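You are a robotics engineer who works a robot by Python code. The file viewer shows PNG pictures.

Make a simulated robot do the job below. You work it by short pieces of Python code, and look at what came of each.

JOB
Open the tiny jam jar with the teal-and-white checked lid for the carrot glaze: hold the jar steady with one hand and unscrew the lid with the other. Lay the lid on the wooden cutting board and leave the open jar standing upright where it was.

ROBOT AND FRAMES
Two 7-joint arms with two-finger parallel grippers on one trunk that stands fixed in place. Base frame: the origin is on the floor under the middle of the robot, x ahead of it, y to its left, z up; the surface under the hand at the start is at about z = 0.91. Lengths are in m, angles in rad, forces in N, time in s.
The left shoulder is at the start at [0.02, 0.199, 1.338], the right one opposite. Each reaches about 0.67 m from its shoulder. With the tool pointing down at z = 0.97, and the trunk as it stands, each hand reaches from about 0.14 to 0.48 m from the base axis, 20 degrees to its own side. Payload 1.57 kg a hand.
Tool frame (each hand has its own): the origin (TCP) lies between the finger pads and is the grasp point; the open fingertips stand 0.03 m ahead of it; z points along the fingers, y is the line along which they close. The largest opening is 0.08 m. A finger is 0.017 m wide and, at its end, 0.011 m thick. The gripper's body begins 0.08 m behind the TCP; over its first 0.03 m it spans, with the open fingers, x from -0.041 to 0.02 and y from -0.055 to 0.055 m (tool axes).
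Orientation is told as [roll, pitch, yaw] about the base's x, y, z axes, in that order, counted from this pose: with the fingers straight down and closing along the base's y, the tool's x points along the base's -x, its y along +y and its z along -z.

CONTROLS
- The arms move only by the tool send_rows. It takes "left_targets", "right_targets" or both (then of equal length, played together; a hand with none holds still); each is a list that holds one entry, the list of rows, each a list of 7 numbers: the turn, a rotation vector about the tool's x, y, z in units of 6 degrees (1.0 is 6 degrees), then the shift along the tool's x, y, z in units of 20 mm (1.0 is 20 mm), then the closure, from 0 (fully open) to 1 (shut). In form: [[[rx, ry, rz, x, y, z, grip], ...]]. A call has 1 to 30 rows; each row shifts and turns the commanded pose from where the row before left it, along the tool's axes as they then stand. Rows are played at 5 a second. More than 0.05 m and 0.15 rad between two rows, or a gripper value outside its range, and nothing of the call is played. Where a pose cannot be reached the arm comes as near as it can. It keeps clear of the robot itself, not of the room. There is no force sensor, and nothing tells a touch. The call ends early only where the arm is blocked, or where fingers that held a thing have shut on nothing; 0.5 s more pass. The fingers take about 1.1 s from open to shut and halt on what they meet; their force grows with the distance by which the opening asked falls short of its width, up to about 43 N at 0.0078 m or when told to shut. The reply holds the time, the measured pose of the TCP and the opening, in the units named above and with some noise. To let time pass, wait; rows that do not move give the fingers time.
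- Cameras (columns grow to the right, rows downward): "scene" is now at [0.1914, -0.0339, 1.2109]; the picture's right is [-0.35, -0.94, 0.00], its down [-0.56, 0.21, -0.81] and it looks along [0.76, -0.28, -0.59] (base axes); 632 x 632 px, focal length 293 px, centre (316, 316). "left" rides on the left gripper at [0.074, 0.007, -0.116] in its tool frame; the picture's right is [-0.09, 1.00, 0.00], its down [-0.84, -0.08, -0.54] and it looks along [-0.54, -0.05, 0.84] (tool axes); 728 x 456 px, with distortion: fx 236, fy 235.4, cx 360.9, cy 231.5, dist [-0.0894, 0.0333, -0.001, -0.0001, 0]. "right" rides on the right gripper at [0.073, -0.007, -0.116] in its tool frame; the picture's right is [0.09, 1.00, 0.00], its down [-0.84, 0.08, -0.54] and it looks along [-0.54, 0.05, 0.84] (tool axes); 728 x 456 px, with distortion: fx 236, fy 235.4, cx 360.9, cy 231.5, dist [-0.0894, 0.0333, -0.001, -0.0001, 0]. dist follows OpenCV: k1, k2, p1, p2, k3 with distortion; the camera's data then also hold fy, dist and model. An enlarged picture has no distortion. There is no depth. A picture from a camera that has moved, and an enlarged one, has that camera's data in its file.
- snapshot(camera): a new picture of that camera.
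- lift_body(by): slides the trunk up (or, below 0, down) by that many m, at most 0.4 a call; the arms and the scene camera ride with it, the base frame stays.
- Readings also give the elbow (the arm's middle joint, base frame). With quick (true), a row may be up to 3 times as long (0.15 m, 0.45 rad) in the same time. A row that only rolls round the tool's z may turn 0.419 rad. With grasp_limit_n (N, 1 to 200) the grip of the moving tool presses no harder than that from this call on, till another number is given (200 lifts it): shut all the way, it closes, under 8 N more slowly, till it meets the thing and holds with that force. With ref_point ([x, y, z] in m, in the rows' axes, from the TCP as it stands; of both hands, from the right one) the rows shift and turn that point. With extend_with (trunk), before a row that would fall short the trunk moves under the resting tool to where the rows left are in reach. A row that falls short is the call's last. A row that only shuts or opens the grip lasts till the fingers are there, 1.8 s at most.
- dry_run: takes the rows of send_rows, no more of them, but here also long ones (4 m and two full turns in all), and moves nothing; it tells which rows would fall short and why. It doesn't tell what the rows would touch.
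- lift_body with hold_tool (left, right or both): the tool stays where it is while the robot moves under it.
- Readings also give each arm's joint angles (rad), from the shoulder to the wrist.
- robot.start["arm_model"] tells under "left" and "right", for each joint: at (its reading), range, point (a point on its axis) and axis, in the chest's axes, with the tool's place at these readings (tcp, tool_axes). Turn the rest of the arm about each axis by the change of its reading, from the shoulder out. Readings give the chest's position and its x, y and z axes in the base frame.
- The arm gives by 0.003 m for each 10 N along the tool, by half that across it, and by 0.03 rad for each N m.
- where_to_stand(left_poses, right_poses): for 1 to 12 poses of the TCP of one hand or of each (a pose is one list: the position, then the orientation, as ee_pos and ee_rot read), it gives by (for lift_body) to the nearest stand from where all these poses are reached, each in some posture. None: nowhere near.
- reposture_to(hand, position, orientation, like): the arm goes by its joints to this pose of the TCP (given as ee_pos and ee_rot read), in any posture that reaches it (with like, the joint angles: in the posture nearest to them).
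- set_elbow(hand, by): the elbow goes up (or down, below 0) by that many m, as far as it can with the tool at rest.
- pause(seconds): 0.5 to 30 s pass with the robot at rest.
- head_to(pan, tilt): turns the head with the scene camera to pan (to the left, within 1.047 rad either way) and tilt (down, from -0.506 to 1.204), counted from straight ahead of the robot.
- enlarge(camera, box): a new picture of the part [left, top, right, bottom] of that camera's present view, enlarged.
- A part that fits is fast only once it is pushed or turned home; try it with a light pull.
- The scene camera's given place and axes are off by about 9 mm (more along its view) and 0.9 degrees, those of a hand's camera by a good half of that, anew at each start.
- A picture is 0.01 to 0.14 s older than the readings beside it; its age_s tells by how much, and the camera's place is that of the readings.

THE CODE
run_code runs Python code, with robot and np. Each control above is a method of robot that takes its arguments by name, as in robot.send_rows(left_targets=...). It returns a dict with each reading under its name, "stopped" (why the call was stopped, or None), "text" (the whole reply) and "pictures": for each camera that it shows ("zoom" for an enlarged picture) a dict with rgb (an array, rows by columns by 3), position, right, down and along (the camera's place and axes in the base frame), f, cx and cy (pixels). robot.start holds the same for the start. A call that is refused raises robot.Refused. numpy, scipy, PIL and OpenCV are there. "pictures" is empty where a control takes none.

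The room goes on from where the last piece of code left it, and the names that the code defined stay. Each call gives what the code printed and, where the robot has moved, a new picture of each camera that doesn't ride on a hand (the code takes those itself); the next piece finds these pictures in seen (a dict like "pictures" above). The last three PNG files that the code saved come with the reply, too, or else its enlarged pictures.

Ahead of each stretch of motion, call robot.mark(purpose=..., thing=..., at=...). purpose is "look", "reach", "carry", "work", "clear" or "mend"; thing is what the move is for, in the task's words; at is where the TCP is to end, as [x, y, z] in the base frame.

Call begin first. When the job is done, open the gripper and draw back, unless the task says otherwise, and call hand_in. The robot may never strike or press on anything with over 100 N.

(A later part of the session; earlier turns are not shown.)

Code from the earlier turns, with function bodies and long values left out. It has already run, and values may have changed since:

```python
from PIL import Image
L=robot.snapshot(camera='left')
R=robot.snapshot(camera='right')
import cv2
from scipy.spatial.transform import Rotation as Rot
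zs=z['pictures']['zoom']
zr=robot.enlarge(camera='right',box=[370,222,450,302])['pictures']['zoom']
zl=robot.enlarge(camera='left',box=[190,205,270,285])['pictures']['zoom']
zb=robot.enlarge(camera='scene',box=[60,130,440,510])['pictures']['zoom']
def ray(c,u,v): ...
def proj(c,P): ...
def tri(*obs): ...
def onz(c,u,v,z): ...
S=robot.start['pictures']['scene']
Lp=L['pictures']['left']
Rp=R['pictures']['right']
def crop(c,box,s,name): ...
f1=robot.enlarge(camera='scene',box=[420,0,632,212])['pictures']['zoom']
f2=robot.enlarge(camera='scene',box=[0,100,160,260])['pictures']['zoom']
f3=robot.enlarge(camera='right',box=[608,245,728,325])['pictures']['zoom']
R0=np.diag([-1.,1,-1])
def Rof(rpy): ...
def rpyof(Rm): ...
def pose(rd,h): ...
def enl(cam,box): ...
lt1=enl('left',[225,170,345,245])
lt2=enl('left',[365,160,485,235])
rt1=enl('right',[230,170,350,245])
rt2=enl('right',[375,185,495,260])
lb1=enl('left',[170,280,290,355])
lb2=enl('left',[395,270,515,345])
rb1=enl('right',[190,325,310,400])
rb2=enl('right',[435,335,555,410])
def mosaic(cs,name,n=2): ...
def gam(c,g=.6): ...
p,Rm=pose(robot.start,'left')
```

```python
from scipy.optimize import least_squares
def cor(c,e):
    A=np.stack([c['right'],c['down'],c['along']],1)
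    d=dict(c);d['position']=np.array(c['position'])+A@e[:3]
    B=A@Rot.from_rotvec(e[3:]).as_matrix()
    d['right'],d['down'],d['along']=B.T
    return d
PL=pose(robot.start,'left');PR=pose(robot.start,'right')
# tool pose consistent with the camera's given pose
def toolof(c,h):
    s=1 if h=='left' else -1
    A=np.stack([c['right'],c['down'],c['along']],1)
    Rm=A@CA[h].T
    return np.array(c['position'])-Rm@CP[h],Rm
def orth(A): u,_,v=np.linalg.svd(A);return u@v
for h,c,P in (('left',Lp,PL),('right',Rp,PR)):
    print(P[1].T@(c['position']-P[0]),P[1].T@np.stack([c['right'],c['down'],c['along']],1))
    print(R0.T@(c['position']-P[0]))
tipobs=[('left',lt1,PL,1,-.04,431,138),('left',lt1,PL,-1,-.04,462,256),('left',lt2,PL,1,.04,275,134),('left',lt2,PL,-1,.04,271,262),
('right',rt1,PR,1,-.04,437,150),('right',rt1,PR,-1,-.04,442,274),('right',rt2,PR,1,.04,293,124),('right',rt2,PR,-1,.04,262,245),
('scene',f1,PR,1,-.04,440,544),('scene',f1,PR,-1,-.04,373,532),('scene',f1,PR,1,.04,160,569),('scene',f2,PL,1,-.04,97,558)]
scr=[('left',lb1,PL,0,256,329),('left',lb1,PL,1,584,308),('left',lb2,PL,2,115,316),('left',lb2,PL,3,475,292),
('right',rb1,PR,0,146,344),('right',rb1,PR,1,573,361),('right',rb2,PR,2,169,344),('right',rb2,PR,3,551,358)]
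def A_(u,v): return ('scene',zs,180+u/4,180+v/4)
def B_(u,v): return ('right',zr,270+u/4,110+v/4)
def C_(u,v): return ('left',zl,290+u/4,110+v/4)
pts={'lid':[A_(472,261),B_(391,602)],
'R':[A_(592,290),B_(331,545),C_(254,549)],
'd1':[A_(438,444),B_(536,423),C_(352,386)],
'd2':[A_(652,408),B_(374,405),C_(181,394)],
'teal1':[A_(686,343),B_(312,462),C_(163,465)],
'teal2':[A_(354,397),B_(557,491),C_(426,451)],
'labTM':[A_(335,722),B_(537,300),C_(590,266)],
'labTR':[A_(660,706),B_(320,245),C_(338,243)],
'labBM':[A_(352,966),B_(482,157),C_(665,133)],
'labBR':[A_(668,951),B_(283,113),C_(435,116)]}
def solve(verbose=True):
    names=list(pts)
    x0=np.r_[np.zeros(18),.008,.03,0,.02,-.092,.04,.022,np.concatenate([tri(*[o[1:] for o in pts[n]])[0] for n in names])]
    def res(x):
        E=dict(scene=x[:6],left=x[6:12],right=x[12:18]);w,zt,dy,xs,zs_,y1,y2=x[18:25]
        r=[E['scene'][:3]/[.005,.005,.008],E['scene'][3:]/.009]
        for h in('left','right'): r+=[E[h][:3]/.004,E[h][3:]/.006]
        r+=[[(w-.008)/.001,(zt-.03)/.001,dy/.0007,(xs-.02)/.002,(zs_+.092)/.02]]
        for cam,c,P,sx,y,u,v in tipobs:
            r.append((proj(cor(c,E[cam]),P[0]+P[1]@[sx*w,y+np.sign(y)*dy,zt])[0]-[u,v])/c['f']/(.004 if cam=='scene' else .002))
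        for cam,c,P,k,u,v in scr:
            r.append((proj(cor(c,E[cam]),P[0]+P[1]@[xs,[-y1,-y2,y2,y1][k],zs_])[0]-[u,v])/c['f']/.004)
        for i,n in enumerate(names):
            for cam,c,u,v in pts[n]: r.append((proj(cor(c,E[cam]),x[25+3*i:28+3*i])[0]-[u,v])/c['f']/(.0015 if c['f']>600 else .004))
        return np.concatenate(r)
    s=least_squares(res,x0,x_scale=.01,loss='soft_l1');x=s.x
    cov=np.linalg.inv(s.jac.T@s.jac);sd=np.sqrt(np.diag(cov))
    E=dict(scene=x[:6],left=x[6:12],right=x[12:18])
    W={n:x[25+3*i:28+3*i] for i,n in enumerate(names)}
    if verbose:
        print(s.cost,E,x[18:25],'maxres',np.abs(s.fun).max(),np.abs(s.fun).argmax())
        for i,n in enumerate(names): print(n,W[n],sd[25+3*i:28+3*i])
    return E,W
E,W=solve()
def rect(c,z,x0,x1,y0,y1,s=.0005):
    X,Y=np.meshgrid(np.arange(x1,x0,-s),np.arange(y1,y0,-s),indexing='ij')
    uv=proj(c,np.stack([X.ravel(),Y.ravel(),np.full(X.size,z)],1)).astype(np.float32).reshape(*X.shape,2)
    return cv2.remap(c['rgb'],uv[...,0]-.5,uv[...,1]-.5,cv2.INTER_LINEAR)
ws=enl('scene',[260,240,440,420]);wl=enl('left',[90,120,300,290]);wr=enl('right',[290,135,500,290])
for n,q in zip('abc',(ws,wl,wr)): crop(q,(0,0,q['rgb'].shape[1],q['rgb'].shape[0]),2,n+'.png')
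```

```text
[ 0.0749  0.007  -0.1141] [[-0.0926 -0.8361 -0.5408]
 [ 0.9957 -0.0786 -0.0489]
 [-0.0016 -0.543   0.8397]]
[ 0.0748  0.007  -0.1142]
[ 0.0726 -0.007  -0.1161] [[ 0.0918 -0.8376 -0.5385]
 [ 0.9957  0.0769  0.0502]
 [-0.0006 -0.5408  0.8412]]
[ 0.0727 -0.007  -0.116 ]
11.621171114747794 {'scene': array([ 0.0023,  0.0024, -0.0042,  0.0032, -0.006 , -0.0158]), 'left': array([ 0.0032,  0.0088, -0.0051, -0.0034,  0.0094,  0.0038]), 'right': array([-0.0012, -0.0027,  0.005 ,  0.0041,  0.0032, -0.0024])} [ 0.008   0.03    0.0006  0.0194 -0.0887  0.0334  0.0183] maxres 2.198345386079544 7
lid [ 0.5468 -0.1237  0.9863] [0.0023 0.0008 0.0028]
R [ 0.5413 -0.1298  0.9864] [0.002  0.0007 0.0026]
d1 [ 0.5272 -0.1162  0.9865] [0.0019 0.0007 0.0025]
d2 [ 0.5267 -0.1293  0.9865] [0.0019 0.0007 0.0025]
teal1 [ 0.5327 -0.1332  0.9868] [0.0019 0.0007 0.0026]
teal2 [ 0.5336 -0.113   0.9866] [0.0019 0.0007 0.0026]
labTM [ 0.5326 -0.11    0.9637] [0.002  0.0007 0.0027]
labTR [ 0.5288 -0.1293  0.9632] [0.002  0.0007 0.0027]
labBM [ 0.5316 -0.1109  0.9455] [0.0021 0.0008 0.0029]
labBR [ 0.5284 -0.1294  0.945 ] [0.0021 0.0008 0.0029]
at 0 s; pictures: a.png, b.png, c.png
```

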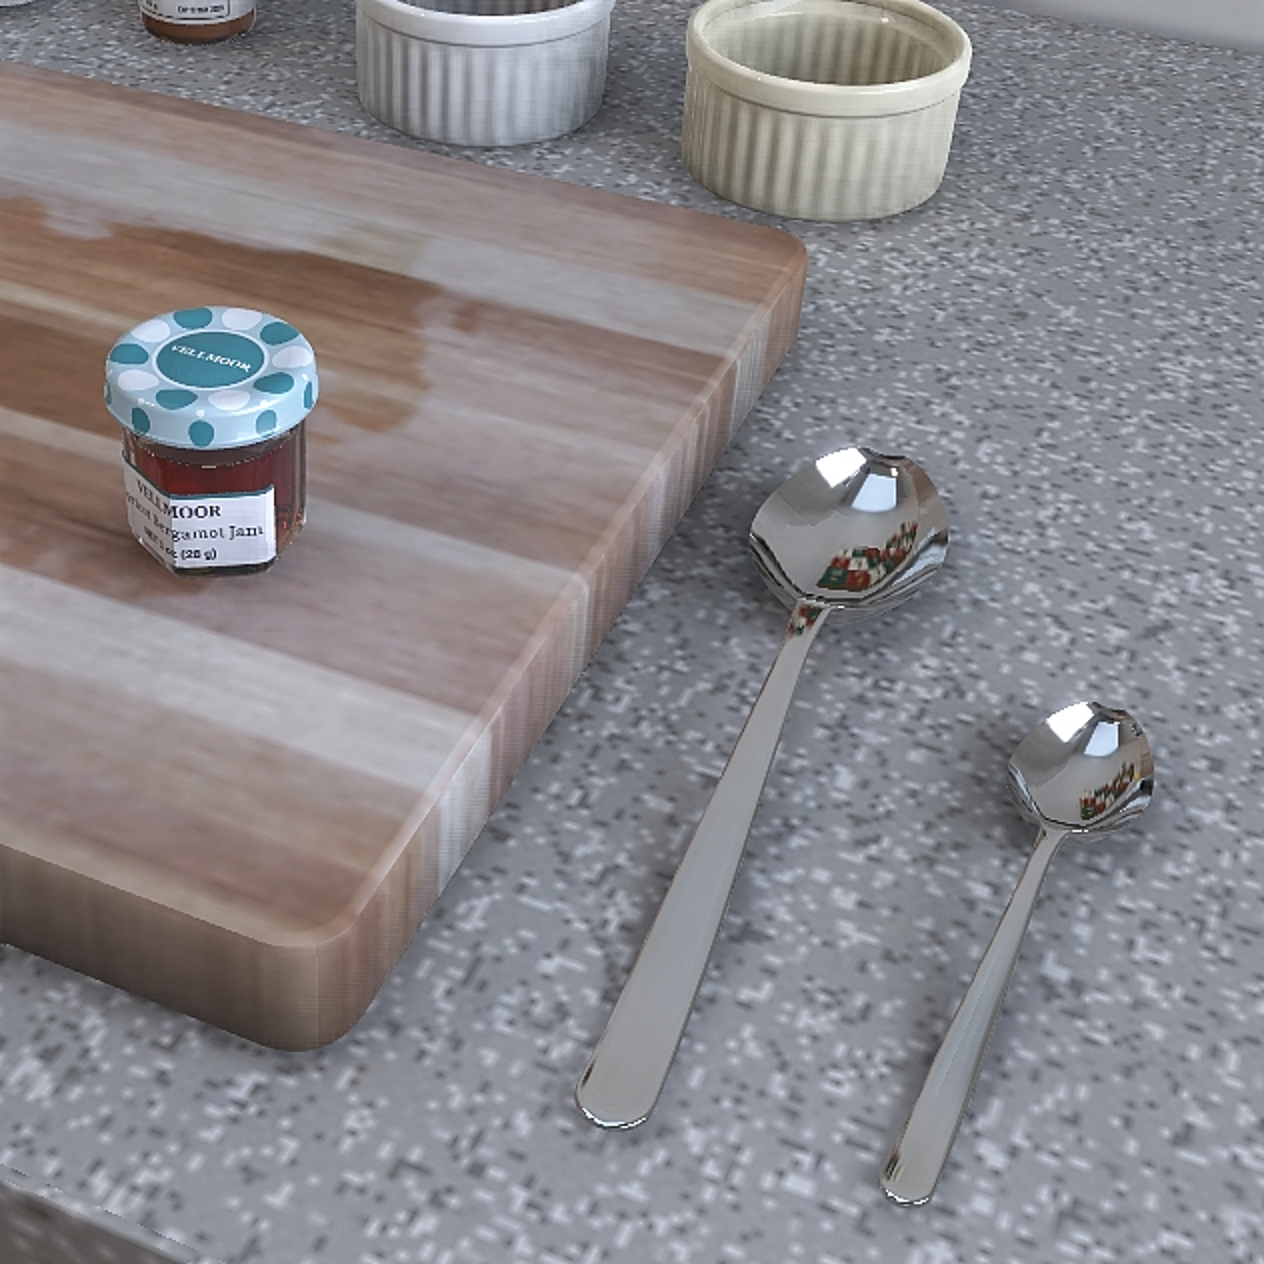

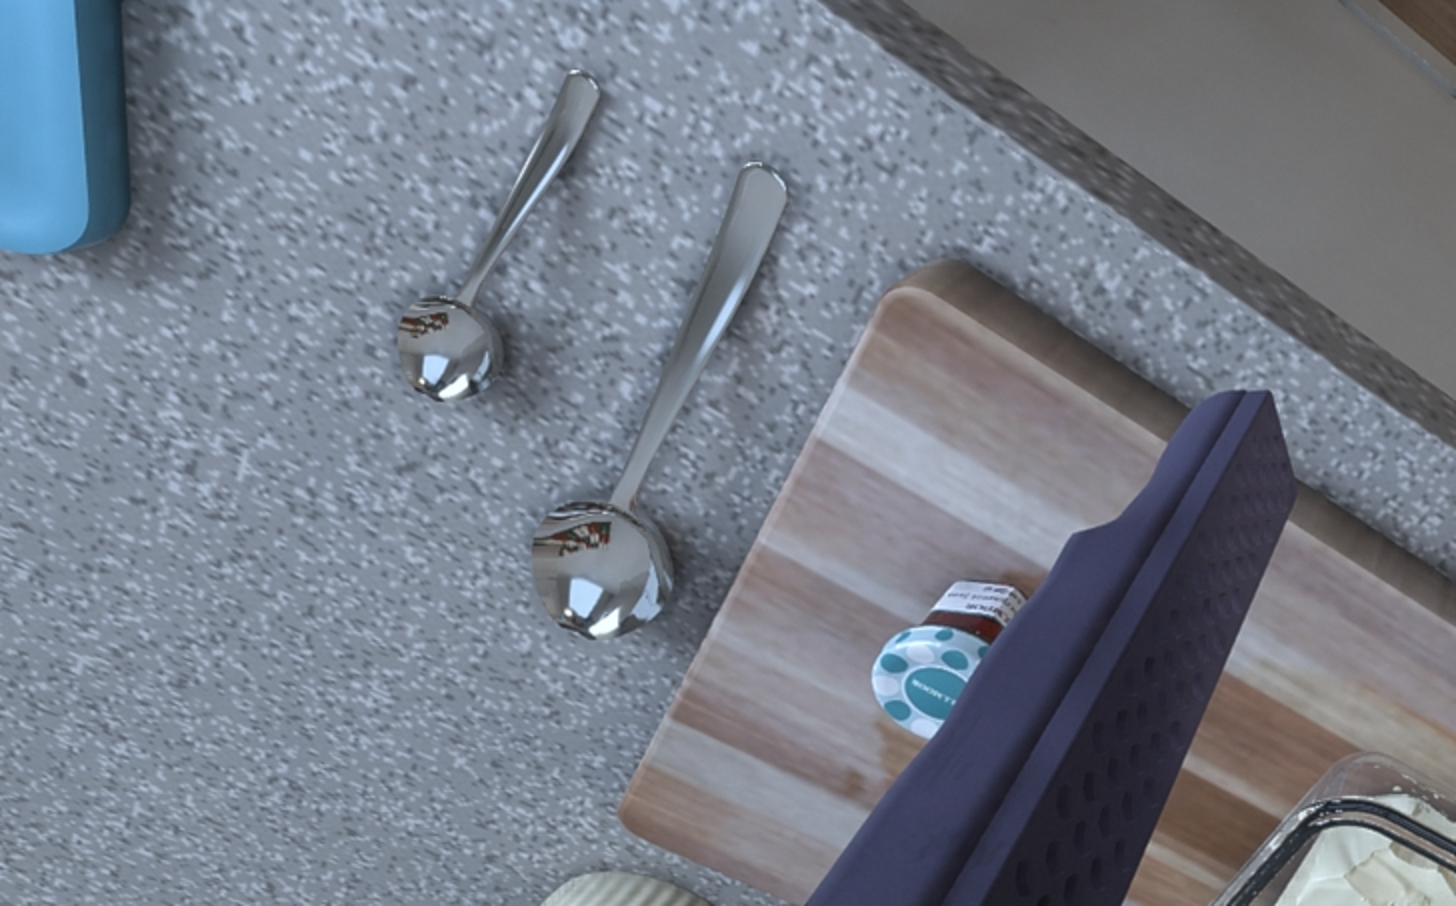

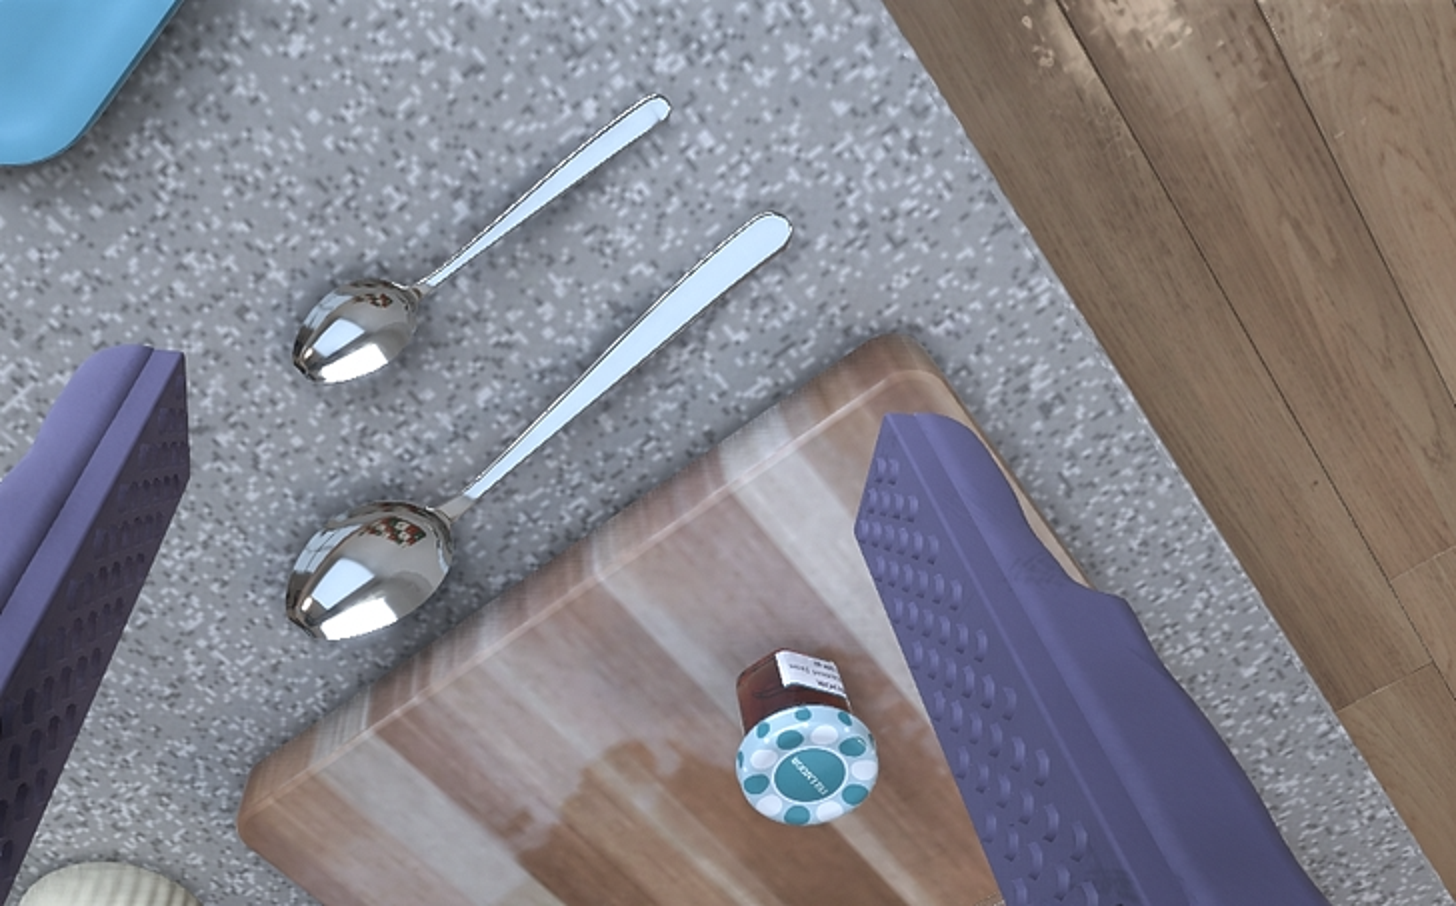

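```python
CP={'left':np.array([.0735,.007,-.116]),'right':np.array([.0735,-.007,-.116])}
CA={'left':orth(np.array([[-.0917,-.8369,-.5397],[.9958,-.077,-.0497],[0,-.5419,.8404]])),'right':orth(np.array([[.0917,-.8369,-.5397],[.9958,.077,.0497],[0,-.5419,.8404]]))}
PL2=toolof(Lp,'left');PR2=toolof(Rp,'right');print(PL2[0],rpyof(PL2[1]),PR2[0],rpyof(PR2[1]))
tipobs=[(o[0],o[1],PL2 if o[2] is PL else PR2)+o[3:] for o in tipobs]
scr=[(o[0],o[1],PL2 if o[2] is PL else PR2)+o[3:] for o in scr]
def patch(c,P,half,s=.0004):
    g=np.arange(-half,half+1)*s
    X,Y=np.meshgrid(P[0]+g,P[1]+g,indexing='ij')
    uv=proj(c,np.stack([X.ravel(),Y.ravel(),np.full(X.size,P[2])],1)).astype(np.float32).reshape(*X.shape,2)
    im=cv2.remap(cv2.cvtColor(c['rgb'],cv2.COLOR_RGB2GRAY).astype(np.float32),uv[...,0]-.5,uv[...,1]-.5,cv2.INTER_LINEAR)
    return cv2.GaussianBlur(im,(0,0),1.5)-cv2.GaussianBlur(im,(0,0),10)
def match(P,views,E,half=35,sr=25):
    cam0,c0=views[0];T=patch(cor(c0,E[cam0]),P,half)
    out=[(cam0,c0,*proj(cor(c0,E[cam0]),P)[0])];sc=[]
    for cam,c in views[1:]:
        M=cv2.matchTemplate(patch(cor(c,E[cam]),P,half+sr),T,cv2.TM_CCOEFF_NORMED)
        i,j=np.unravel_index(M.argmax(),M.shape);sc.append(round(float(M.max()),2))
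        if M.max()>.55 and 0<i<2*sr and 0<j<2*sr:
            di=.5*(M[i-1,j]-M[i+1,j])/(M[i-1,j]-2*M[i,j]+M[i+1,j]);dj=.5*(M[i,j-1]-M[i,j+1])/(M[i,j-1]-2*M[i,j]+M[i,j+1])
            out.append((cam,c,*proj(cor(c,E[cam]),P+np.array([i+di-sr,j+dj-sr,0])*.0004)[0]))
    return out,sc
full=dict(scene=S,left=Lp,right=Rp)
def zoomat(cam,P,w=120):
    c=full[cam];u,v=proj(cor(c,E[cam]),P)[0];H,Wd=c['rgb'].shape[:2];h=w*H/Wd
    if not(0<u<Wd and 0<v<H): return None
    u=np.clip(u,w/2,Wd-w/2);v=np.clip(v,h/2,H-h/2)
    return enl(cam,[u-w/2,v-h/2,u+w/2,v+h/2])
for k,(x,y) in enumerate([(.38,-.12),(.33,-.19),(.3,-.22),(.38,-.29),(.45,-.38),(.55,-.4),(.4,-.5),(.5,-.5),(.45,-.055),(.53,.025),(.62,.115)]):
    P=np.array([x,y,.91]);vs=[(cam,zoomat(cam,P)) for cam in('scene','left','right')];vs=[v for v in vs if v[1] is not None]
    o,sc=match(P,vs,E);print(P,sc)
    if len(o)>1: pts['c%d'%k]=o
E,W=solve()
```

```text
[0.3922 0.1058 1.1759] [ 0.0005 -0.0004  0.0001] [ 0.3448 -0.234   1.1973] [0.0005 0.0005 0.0001]
[ 0.38 -0.12  0.91] [0.98, 0.98]
[ 0.33 -0.19  0.91] [0.98, 0.98]
[ 0.3  -0.22  0.91] [0.97, 0.98]
[ 0.38 -0.29  0.91] [0.97, 0.98]
[ 0.45 -0.38  0.91] [0.98, 0.97]
[ 0.55 -0.4   0.91] [0.98, 0.12]
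[ 0.4  -0.5   0.91] [0.67, 0.98]
[ 0.5  -0.5   0.91] [0.97, 0.97]
[ 0.45  -0.055  0.91 ] [0.95, 0.91]
[0.53  0.025 0.91 ] [0.95, 0.82]
[0.62  0.115 0.91 ] [0.91, 0.82]
15.059851869221497 {'scene': array([ 0.0039,  0.0026, -0.004 ,  0.0001, -0.0102, -0.023 ]), 'left': array([ 0.0031,  0.0071, -0.0044, -0.0025,  0.0102,  0.0023]), 'right': array([-0.0015, -0.0012,  0.0055,  0.0109,  0.005 , -0.0036])} [ 0.008   0.03    0.0006  0.0188 -0.0887  0.0335  0.0184] maxres 2.55188760639212 5
lid [ 0.5461 -0.123   0.9848] [0.0016 0.0007 0.002 ]
R [ 0.5403 -0.1292  0.9851] [0.0012 0.0007 0.0017]
d1 [ 0.5261 -0.1157  0.9852] [0.0011 0.0006 0.0016]
d2 [ 0.5257 -0.1288  0.9852] [0.0011 0.0006 0.0016]
teal1 [ 0.5317 -0.1326  0.9855] [0.0012 0.0006 0.0017]
teal2 [ 0.5325 -0.1124  0.9853] [0.0012 0.0006 0.0017]
labTM [ 0.5314 -0.1095  0.9624] [0.0013 0.0006 0.0017]
labTR [ 0.5276 -0.1288  0.962 ] [0.0013 0.0007 0.0017]
labBM [ 0.5304 -0.1104  0.9442] [0.0014 0.0008 0.0018]
labBR [ 0.5272 -0.1289  0.9437] [0.0013 0.0007 0.0018]
c0 [ 0.3784 -0.1205  0.91  ] [0.0013 0.0005 0.0015]
c1 [ 0.3291 -0.1908  0.9102] [0.0013 0.0006 0.0015]
c2 [ 0.2994 -0.221   0.9102] [0.0013 0.0006 0.0016]
c3 [ 0.38   -0.2905  0.9098] [0.0014 0.0009 0.0018]
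c4 [ 0.451  -0.3803  0.9093] [0.0016 0.0015 0.0021]
c5 [ 0.5517 -0.4002  0.9086] [0.0023 0.0029 0.003 ]
c6 [ 0.4019 -0.5007  0.9097] [0.0016 0.0025 0.0026]
c7 [ 0.5022 -0.5003  0.9091] [0.0019 0.0026 0.0027]
c8 [ 0.4478 -0.0552  0.9096] [0.0013 0.0005 0.0017]
c9 [0.5271 0.0254 0.9089] [0.0015 0.0006 0.002 ]
c10 [0.6163 0.1159 0.9085] [0.002  0.0009 0.0024]
at 0 s; pictures: 052_zoom.png, 053_zoom.png, 054_zoom.png
```

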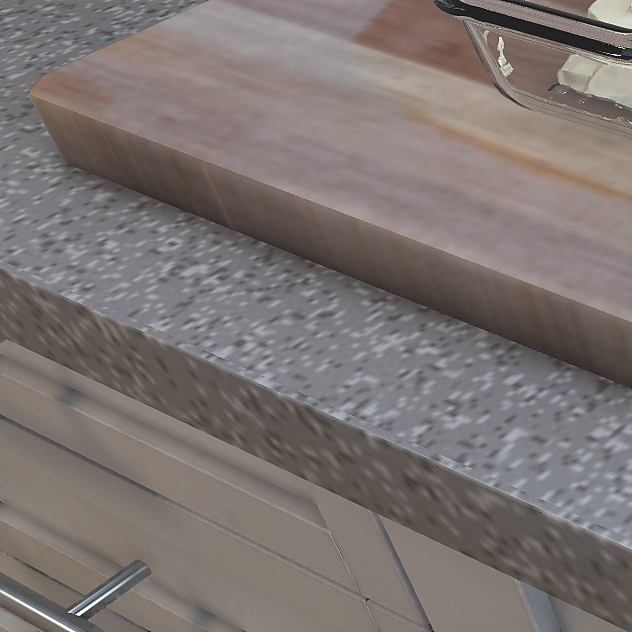

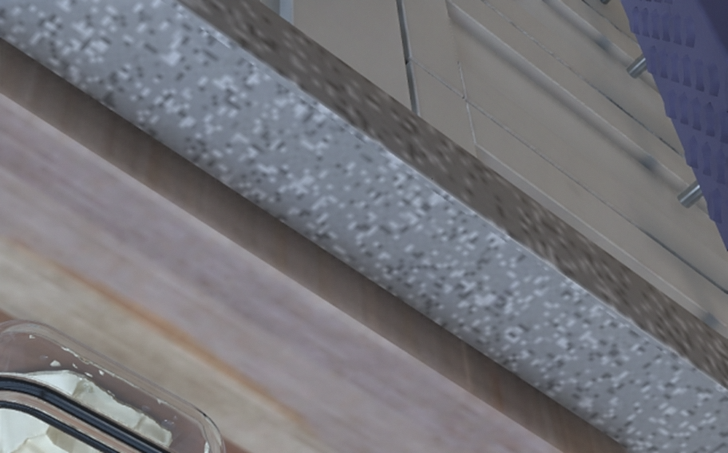

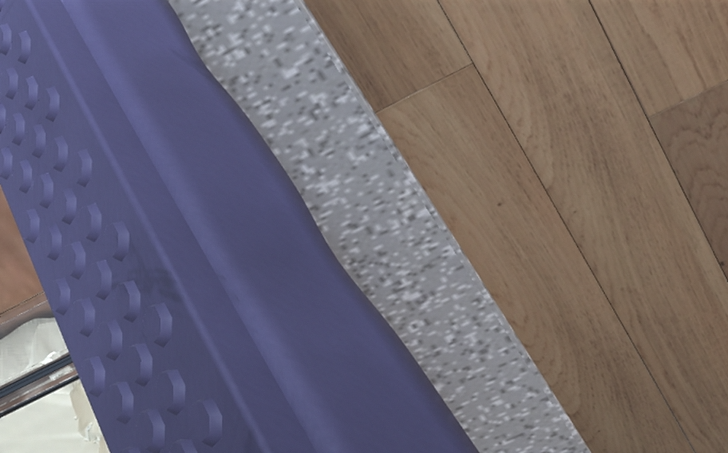

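```python
for k,(x,y) in enumerate([(.60,-.21),(.58,-.185),(.49,-.135),(.52,-.17),(.55,-.06),(.63,-.2)]):
    P=np.array([x,y,.939]);vs=[(cam,zoomat(cam,P)) for cam in('scene','left','right')]
    o,sc=match(P,vs,E,half=45);
    if len(o)>1: print(P,sc,tri(*[(cor(c,E[cam]),u,v) for cam,c,u,v in o]))
cz=cor(zs,E['scene']);cw=cor(ws,E['scene']);cb=cor(zb,E['scene'])
# board corner: bottom on counter, top above it
b=onz(cw,318/2,1049/2,.9097);o,d=ray(cw,315/2,947/2);t=np.linalg.norm(b[:2]-o[:2])/np.linalg.norm(d[:2]);print('corner',b,o+t*d)
for nm,(u,v),zz in [('board left',(32,268),.939),('board far r',(523,241),.939),('counter e1',(0,314),.909),('counter e2',(632,597),.91),('dish near',(235,283),.939),('dish right',(322,240),.939)]:
    print(nm,onz(cb,u,v,zz))
for u,v in[(0,838),(250,940),(370,890),(600,560),(790,275)]: print('edge',onz(cw,u/2,v/2,.939))
def circ(c,r,z,n=60,a0=0): a=a0+np.linspace(0,2*np.pi,n+1);return np.stack([c[0]+r*np.cos(a),c[1]+r*np.sin(a),np.full(n+1,z)],1)
def overlay(c,polys,name,box=None,s=3):
    H,Wd=c['rgb'].shape[:2];box=box or (0,0,Wd,H)
    im=np.array(Image.fromarray(c['rgb']).crop(box).resize((int((box[2]-box[0])*s),int((box[3]-box[1])*s)),Image.BICUBIC))
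    for k,p in enumerate(polys):
        uv=(proj(c,p)-box[:2])*s
        cv2.polylines(im,[np.round(uv*16).astype(np.int32)],False,[(255,0,0),(0,255,0),(255,255,0),(0,0,255)][k%4],1,cv2.LINE_AA,4)
    Image.fromarray(im).save(name)
J=np.array([.5455,-.123]);a0=np.radians(139)
mod=[circ(J,.0225,.983),circ(J,.0225,.974),circ(J,.0205,.9622,6,a0),circ(J,.0205,.939,6,a0),circ(J,.0113,.9852)]
overlay(cz,mod,'a.png',(180,180,420,450),4);overlay(cor(zr,E['right']),mod,'b.png',(270,110,470,330),4);overlay(cor(zl,E['left']),mod,'c.png',(290,110,490,330),4)
```

```text
[ 0.6   -0.21   0.939] [0.81, 0.88] (array([ 0.6016, -0.2104,  0.9381]), [0.0002, 0.0002, 0.0002])
[ 0.58  -0.185  0.939] [0.32, 0.97] (array([ 0.581 , -0.1853,  0.9384]), [0.0001, 0.0001])
[ 0.49  -0.135  0.939] [0.95, 0.89] (array([ 0.4901, -0.1353,  0.9384]), [0.0004, 0.0001, 0.0005])
[ 0.52  -0.17   0.939] [0.95, 0.96] (array([ 0.5204, -0.17  ,  0.9389]), [0.0002, 0.0002, 0.0001])
[ 0.63  -0.2    0.939] [0.43, 0.97] (array([ 0.6315, -0.2005,  0.9382]), [0.0001, 0.0001])
corner [ 0.4246 -0.1079  0.9097] [ 0.4247 -0.1076  0.9371]
board left [0.7314 0.2077 0.939 ]
board far r [ 0.6267 -0.3126  0.939 ]
counter e1 [0.6996 0.2398 0.909 ]
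counter e2 [ 0.2672 -0.1951  0.91  ]
dish near [0.6366 0.0083 0.939 ]
dish right [ 0.7006 -0.0898  0.939 ]
edge [ 0.467  -0.0597  0.939 ]
edge [ 0.4282 -0.0968  0.939 ]
edge [ 0.4329 -0.1206  0.939 ]
edge [ 0.511  -0.2002  0.939 ]
edge [ 0.6128 -0.301   0.939 ]
at 0 s; pictures: a.png, b.png, c.png
```

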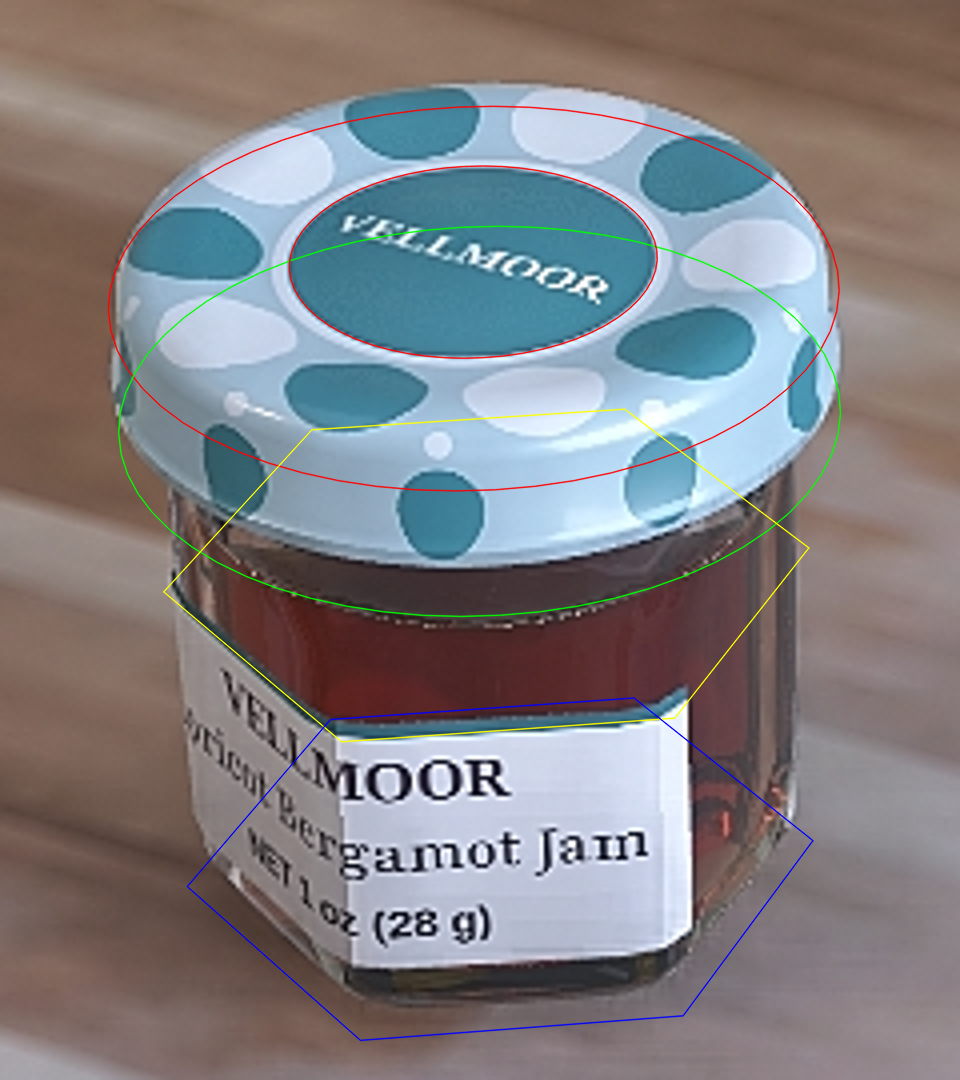

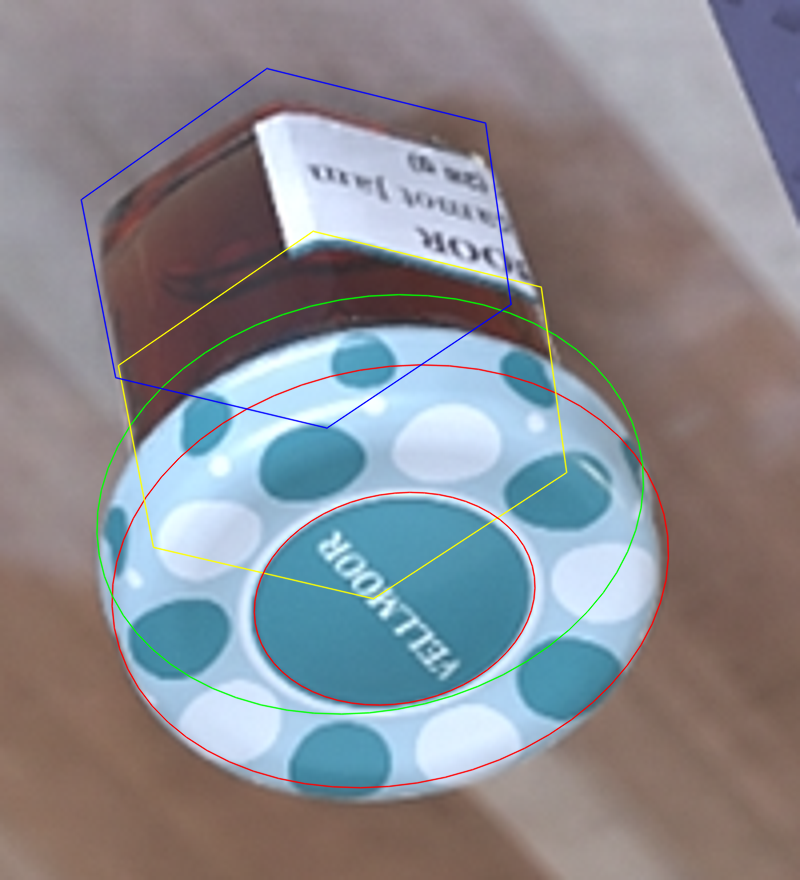

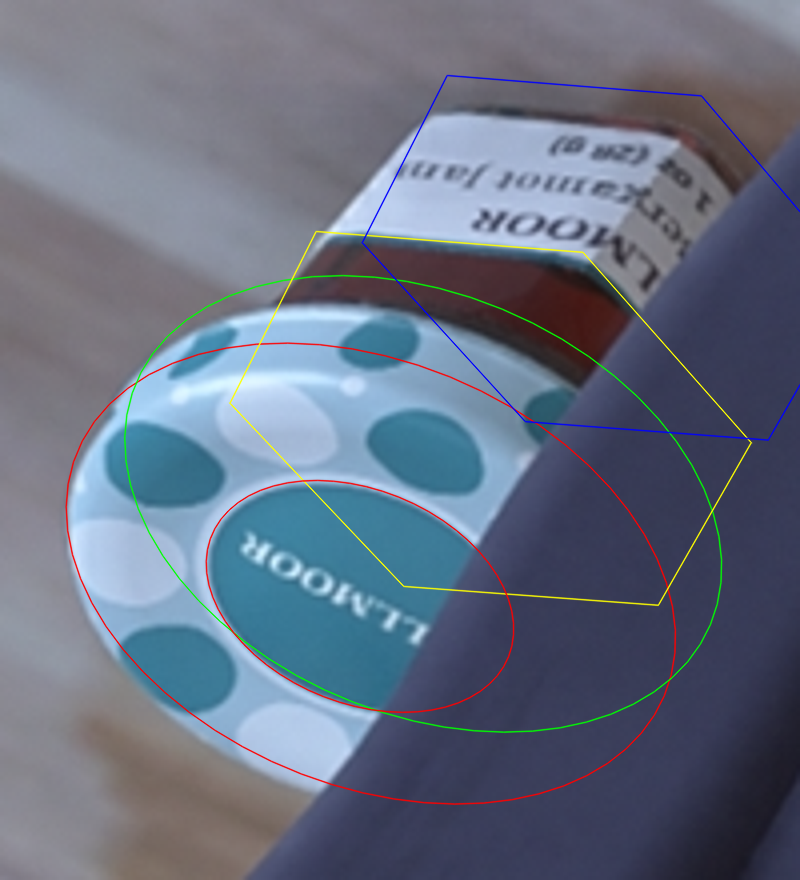

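```python
J=np.array([.546,-.123]);ZB=.9385
AM=robot.start['arm_model']
def fk(h,q,chest):
    m=AM[h];Rm=np.eye(3);t=np.zeros(3);P=[]
    for i in range(7):
        a=np.array(m['axis'][i]);a/=np.linalg.norm(a);p=np.array(m['point'][i])
        P.append(Rm@p+t+chest)
        Ri=Rot.from_rotvec(a*(q[i]-m['at'][i])).as_matrix()
        t=t+Rm@(p-Ri@p);Rm=Rm@Ri
    return Rm@np.array(m['tcp'])+t+chest,Rm@orth(np.array(m['tool_axes']).T),np.array(P)
def ik(h,p,Rm,chest,q0,w=.01):
    lo,hi=np.array(AM[h]['range']).T
    def r(q):
        a,B,_=fk(h,q,chest);return np.r_[(a-p)*10,Rot.from_matrix(B@Rm.T).as_rotvec()*2,w*(q-q0)]
    s=least_squares(r,np.clip(q0,lo+1e-3,hi-1e-3),bounds=(lo,hi));return s.x,np.linalg.norm(s.fun[:3])/10,np.linalg.norm(s.fun[3:6])/2
def side(head,pitch,up=True):
    h,p=np.radians([head,pitch]);zz=np.array([np.cos(h)*np.cos(p),np.sin(h)*np.cos(p),-np.sin(p)])
    x=np.array([np.cos(h)*np.sin(p),np.sin(h)*np.sin(p),np.cos(p)])*(1 if up else -1)
    return np.stack([x,np.cross(zz,x),zz],1)
def down(yaw): return Rof([0,0,np.radians(yaw)])
def row(a,b,g):
    return [*(Rot.from_matrix(a[1].T@b[1]).as_rotvec()/np.radians(6)),*(a[1].T@(b[0]-a[0])/.02),g]
def rows(ps,g):
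    g=np.broadcast_to(g,len(ps)-1)
    return [[float(v) for v in row(a,b,gg)] for a,b,gg in zip(ps[:-1],ps[1:],g)]
RG=side(-41,19);PG=np.r_[J,ZB+.016]-.017*RG[:,2]
qL=np.array(robot.start['left_joint angles']);qR=np.array(robot.start['right_joint angles'])
for cz_ in (1.25,1.2,1.15,1.1):
    ch=np.array([0,-.001,cz_])
    for up in (True,False):
        q,e,er=ik('left',PG,side(-41,19,up),ch,qL);print(cz_,up,q,round(e,4),round(er,3),fk('left',q,ch)[2][3])
    q,e,er=ik('right',np.array([.44,-.09,1.035]),down(0),ch,qR);print('  right',q,round(e,4),fk('right',q,ch)[2][3])
    q,e,er=ik('right',np.array([.466,-.106,.969]),down(0),ch,qR);print('  right',q,round(e,4),fk('right',q,ch)[2][3])
print(robot.where_to_stand(left_poses=[[*PG,*rpyof(RG)]],right_poses=[[.44,-.09,1.035,0,0,0],[.466,-.106,.969,0,0,0]])['text'])
```

```text
1.25 True [ 0.8748 -0.3449 -0.4035  0.3117  1.6694 -0.2231  1.5026] 0.0001 0.0 [0.2055 0.1074 1.1263]
1.25 False [ 1.019  -0.2427 -1.5411  0.3282  0.6845  0.1339  0.5109] 0.0002 0.0 [0.2128 0.1151 1.1322]
  right [ 1.4011  0.1658 -1.214   0.9381 -1.9035  1.7295 -2.4261] 0.0 [ 0.2581 -0.2152  1.2185]
  right [ 1.3526 -0.0168 -1.266   0.4113 -1.9386  1.4904 -2.7321] 0.0001 [ 0.2548 -0.1709  1.206 ]
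1.2 True [ 0.6867 -0.4014 -0.137   0.848   0.5355 -0.5033  2.337 ] 0.0 0.0 [0.1787 0.1012 1.0472]
1.2 False [ 0.9562 -0.0504 -1.1597  0.8483  0.4383 -0.2347  0.4196] 0.0 0.0 [0.2202 0.1619 1.0714]
  right [ 1.5118  0.1492 -1.1833  0.909  -1.8569  1.8289 -2.4306] 0.0 [ 0.2603 -0.2115  1.1958]
  right [ 1.4334  0.0524 -1.24    0.5724 -1.9171  1.6263 -2.6542] 0.0 [ 0.2591 -0.1877  1.1756]
1.15 True [ 0.6951 -0.4014 -0.1875  1.0551  0.3691 -0.6787  2.5752] 0.0 0.0 [0.1795 0.1    0.9988]
1.15 False [ 1.0375  0.0237 -1.1687  1.0552  0.4503 -0.4115  0.5024] 0.0 0.0 [0.2316 0.1795 1.0369]
  right [ 1.6391  0.1008 -1.1613  0.7975 -1.8211  1.9136 -2.4743] 0.0 [ 0.2591 -0.2001  1.1769]
  right [ 1.5414  0.0455 -1.2174  0.5613 -1.8875  1.7298 -2.6564] 0.0 [ 0.2602 -0.1863  1.152 ]
1.1 True [ 0.7612 -0.4014 -0.2182  1.1717  0.2979 -0.8306  2.7218] 0.0 0.0 [0.1888 0.0993 0.9598]
1.1 False [ 1.136   0.0584 -1.1562  1.1718  0.5281 -0.5492  0.5119] 0.0 0.0 [0.2423 0.188  1.0083]
  right [ 1.7985 -0.0081 -1.1593  0.5339 -1.8113  1.9732 -2.6011] 0.0001 [ 0.2505 -0.174   1.1642]
  right [ 1.6868 -0.0499 -1.2106  0.3445 -1.8683  1.7972 -2.7603] 0.0002 [ 0.255  -0.1635  1.1367]
by: None
at 0 s; pictures: scene
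```

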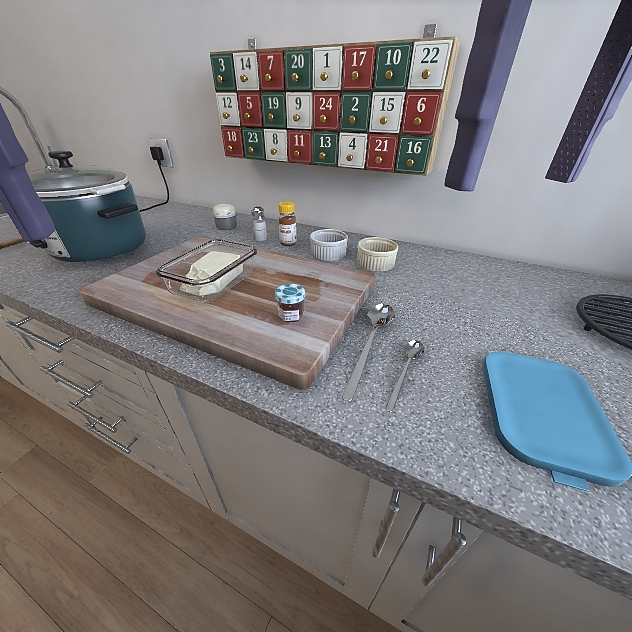

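```python
def wts(l=None,r=None):
    kw={}
    if l: kw['left_poses']=[[*map(float,p),*map(float,rpyof(Rm))] for p,Rm in l]
    if r: kw['right_poses']=[[*map(float,p),*map(float,rpyof(Rm))] for p,Rm in r]
    return robot.where_to_stand(**kw)['text']
for up in (True,False):
    for pit in (19,28): 
        Rm=side(-41,pit,up);print('L',up,pit,wts(l=[(np.r_[J,ZB+.016]-.017*Rm[:,2],Rm)]),wts(l=[(np.r_[.44,-.09,ZB+.046]-.017*Rm[:,2],Rm)]))
for p in ([.44,-.09,1.035],[.456,-.106,.969],[.466,-.106,.969],[.472,-.11,.969]):
    print('R',p,wts(r=[(p,down(0))]))
```

```text
L True 19 by: -0.3 by: -0.1
L True 28 by: -0.3 by: -0.1
L False 19 by: -0.3 by: -0.1
L False 28 by: -0.3 by: -0.1
R [0.44, -0.09, 1.035] by: -0.1
R [0.456, -0.106, 0.969] by: None
R [0.466, -0.106, 0.969] by: None
R [0.472, -0.11, 0.969] by: None
at 0 s; pictures: scene
```

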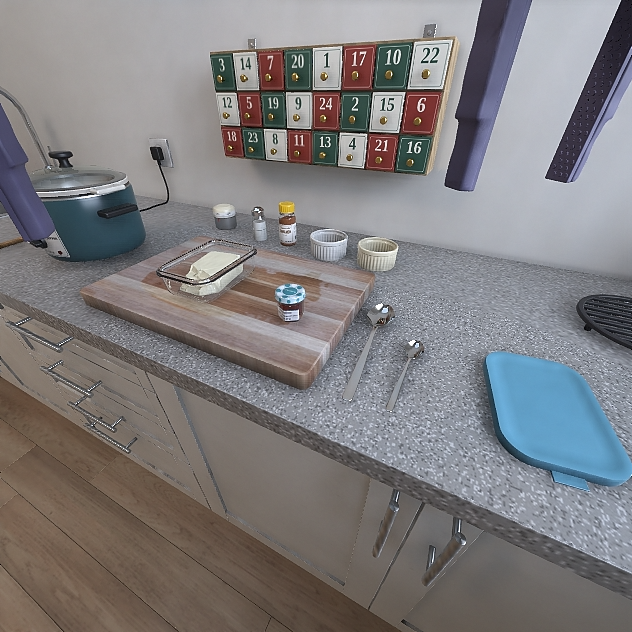

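```python
dz=np.array([0,0,.15])
def dry(l=None,r=None,**k):
    if l is not None: k['left_targets']=[l]
    if r is not None: k['right_targets']=[r]
    try: return robot.dry_run(**k)['text']
    except robot.Refused as e: return 'REFUSED '+str(e)
print(dry(r=rows([PR2]+[(np.array([x,-.106,.969])+dz,down(0)) for x in (.45,.46,.466,.47,.475,.48)],0)))
U=np.array([.44,-.09,ZB+.03])
print(dry(l=rows([PL2,(PG+dz-.07*RG[:,2],RG),(PG+dz,RG),(U+[0,0,.016]+dz-.017*RG[:,2],RG)],0)))
for up,pit in ((True,19),(False,26)):
    Rm=side(-41,pit,up)
    LU=(U+[0,0,.016]+dz-.017*Rm[:,2],Rm)
    rp=[PR2,PR2,(U+dz+[0,0,.11],down(-25)),(U+dz+[0,0,.069],down(-25))]+[(U+dz+[0,0,.069],down(a)) for a in range(-10,300,15)]
    print(up,dry(l=rows([PL2]+[LU]*(len(rp)-1),.56),r=rows(rp,.44)))
```

```text
right hand would fall short: row 6 (row 6: the arm is stretched; short by 0.005 m and 0.0 rad; no clear posture reaches the last pose from here; it does with the tool turned by [0.192, -0.192, 0.0] rad about the base axes; with extend_with the robot looks for a place from which the rows are in reach)
every row is in reach
True right hand would fall short: row 2, 8, 9, 10, 11, 12, 13, 14, 15, 16, 17, 18, 19 (row 2: the arm would meet the robot's body; short by 0.03 m and 0.07 rad; another posture of the arm reaches the last pose; with extend_with the robot looks for a place from which the rows are in reach)
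False right hand would fall short: row 2, 8, 9, 10, 11, 12, 13, 14, 15, 16, 17, 18, 19 (row 2: the arm would meet the robot's body; short by 0.034 m and 0.087 rad; another posture of the arm reaches the last pose; with extend_with the robot looks for a place from which the rows are in reach)
at 0 s; pictures: scene
```

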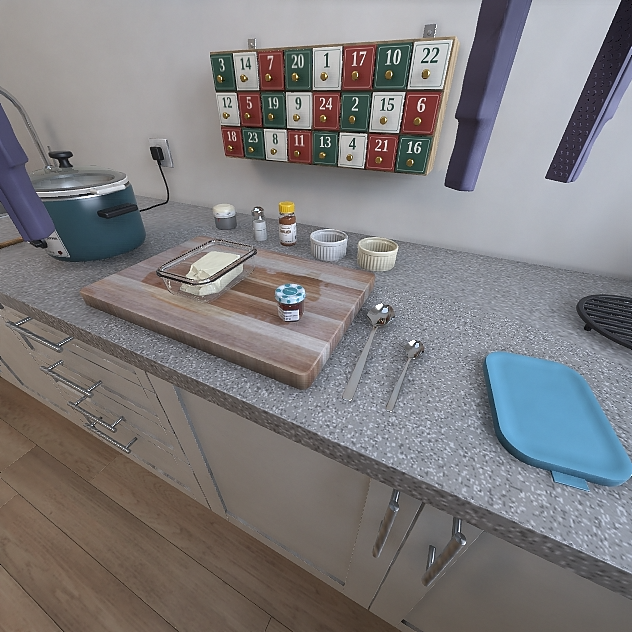

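```python
for yaw in (0,-25,-60):
    print(yaw,dry(r=rows([PR2,(U+dz+[0,0,.11],down(yaw))],0)))
def test(up,pit,back=.017,U=U,h=.069,dz=dz,head=-41):
    Rm=side(head,pit,up)
    LU=(U+[0,0,.016]+dz-back*Rm[:,2],Rm)
    w=np.array([.40,-.22,1.2])
    rp=[PR2,(w,down(0)),(U+dz+[0,0,h],down(0))]+[(U+dz+[0,0,h],down(a)) for a in range(-15,-310,-15)]
    print(up,pit,dry(l=rows([PL2]+[LU]*(len(rp)-1),.56),r=rows(rp,.44)))
    return rp
rp=test(True,19);test(False,26);test(True,10)
print(dry(r=rows(rp,.44)))
```

```text
0 right hand would fall short: row 1 (row 1: the arm would meet the robot's body; short by 0.034 m and 0.0 rad; the last pose is in reach with the trunk moved by 0.05 m; with extend_with the robot looks for a place from which the rows are in reach)
-25 right hand would fall short: row 1 (row 1: the arm would meet the robot's body; short by 0.033 m and 0.07 rad; the last pose is in reach with the trunk moved by 0.05 m; with extend_with the robot looks for a place from which the rows are in reach)
-60 right hand would fall short: row 1 (row 1: the arm would meet the robot's body; short by 0.025 m and 0.157 rad; the last pose is in reach with the trunk moved by 0.05 m; with extend_with the robot looks for a place from which the rows are in reach)
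True 19 every row is in reach
False 26 every row is in reach
True 10 every row is in reach
every row is in reach
at 0 s; pictures: scene
```

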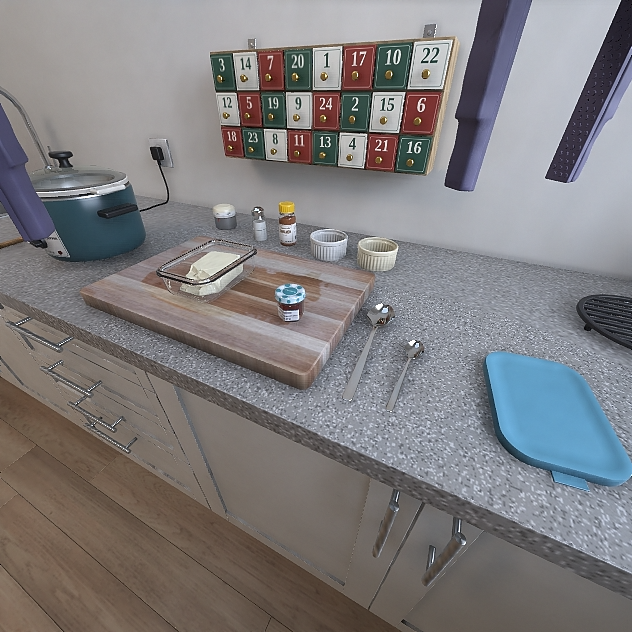

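```python
dz2=np.array([0,0,.125]);U2=np.array([.445,-.09,ZB+.02])
for pit in (19,22,25,28,32,38,45,60): test(True,pit,U=U2,dz=dz2)
for pit in (32,45,60): test(False,pit,U=U2,dz=dz2)
for hh in (.064,.06,.05,.04,.02): print(hh);test(True,19,U=U2,dz=dz2,h=hh)
```

```text
True 19 every row is in reach
True 22 every row is in reach
True 25 every row is in reach
True 28 every row is in reach
True 32 every row is in reach
True 38 every row is in reach
True 45 every row is in reach
True 60 left hand would fall short: row 1, 2, 3, 4 (row 1: the arm would meet the robot's body; short by 0.006 m and 0.07 rad; another posture of the arm reaches the last pose; with extend_with the robot looks for a place from which the rows are in reach)
right hand would fall short: row 4 (row 4: the arm would meet the other arm; short by 0.0 m and 0.07 rad; another posture of the arm reaches the last pose; with extend_with the robot looks for a place from which the rows are in reach)
False 32 every row is in reach
False 45 every row is in reach
False 60 right hand would fall short: row 4, 5, 6, 7, 8, 9, 10, 11, 12, 13, 14, 15, 16, 17, 18, 19, 20, 21, 22 (row 4: the arm would meet the other arm; short by 0.0 m and 0.175 rad; another posture of the arm reaches the last pose; with extend_with the robot looks for a place from which the rows are in reach)
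0.064
True 19 every row is in reach
0.06
True 19 every row is in reach
0.05
True 19 every row is in reach
0.04
True 19 every row is in reach
0.02
True 19 every row is in reach
at 0 s; pictures: scene
```

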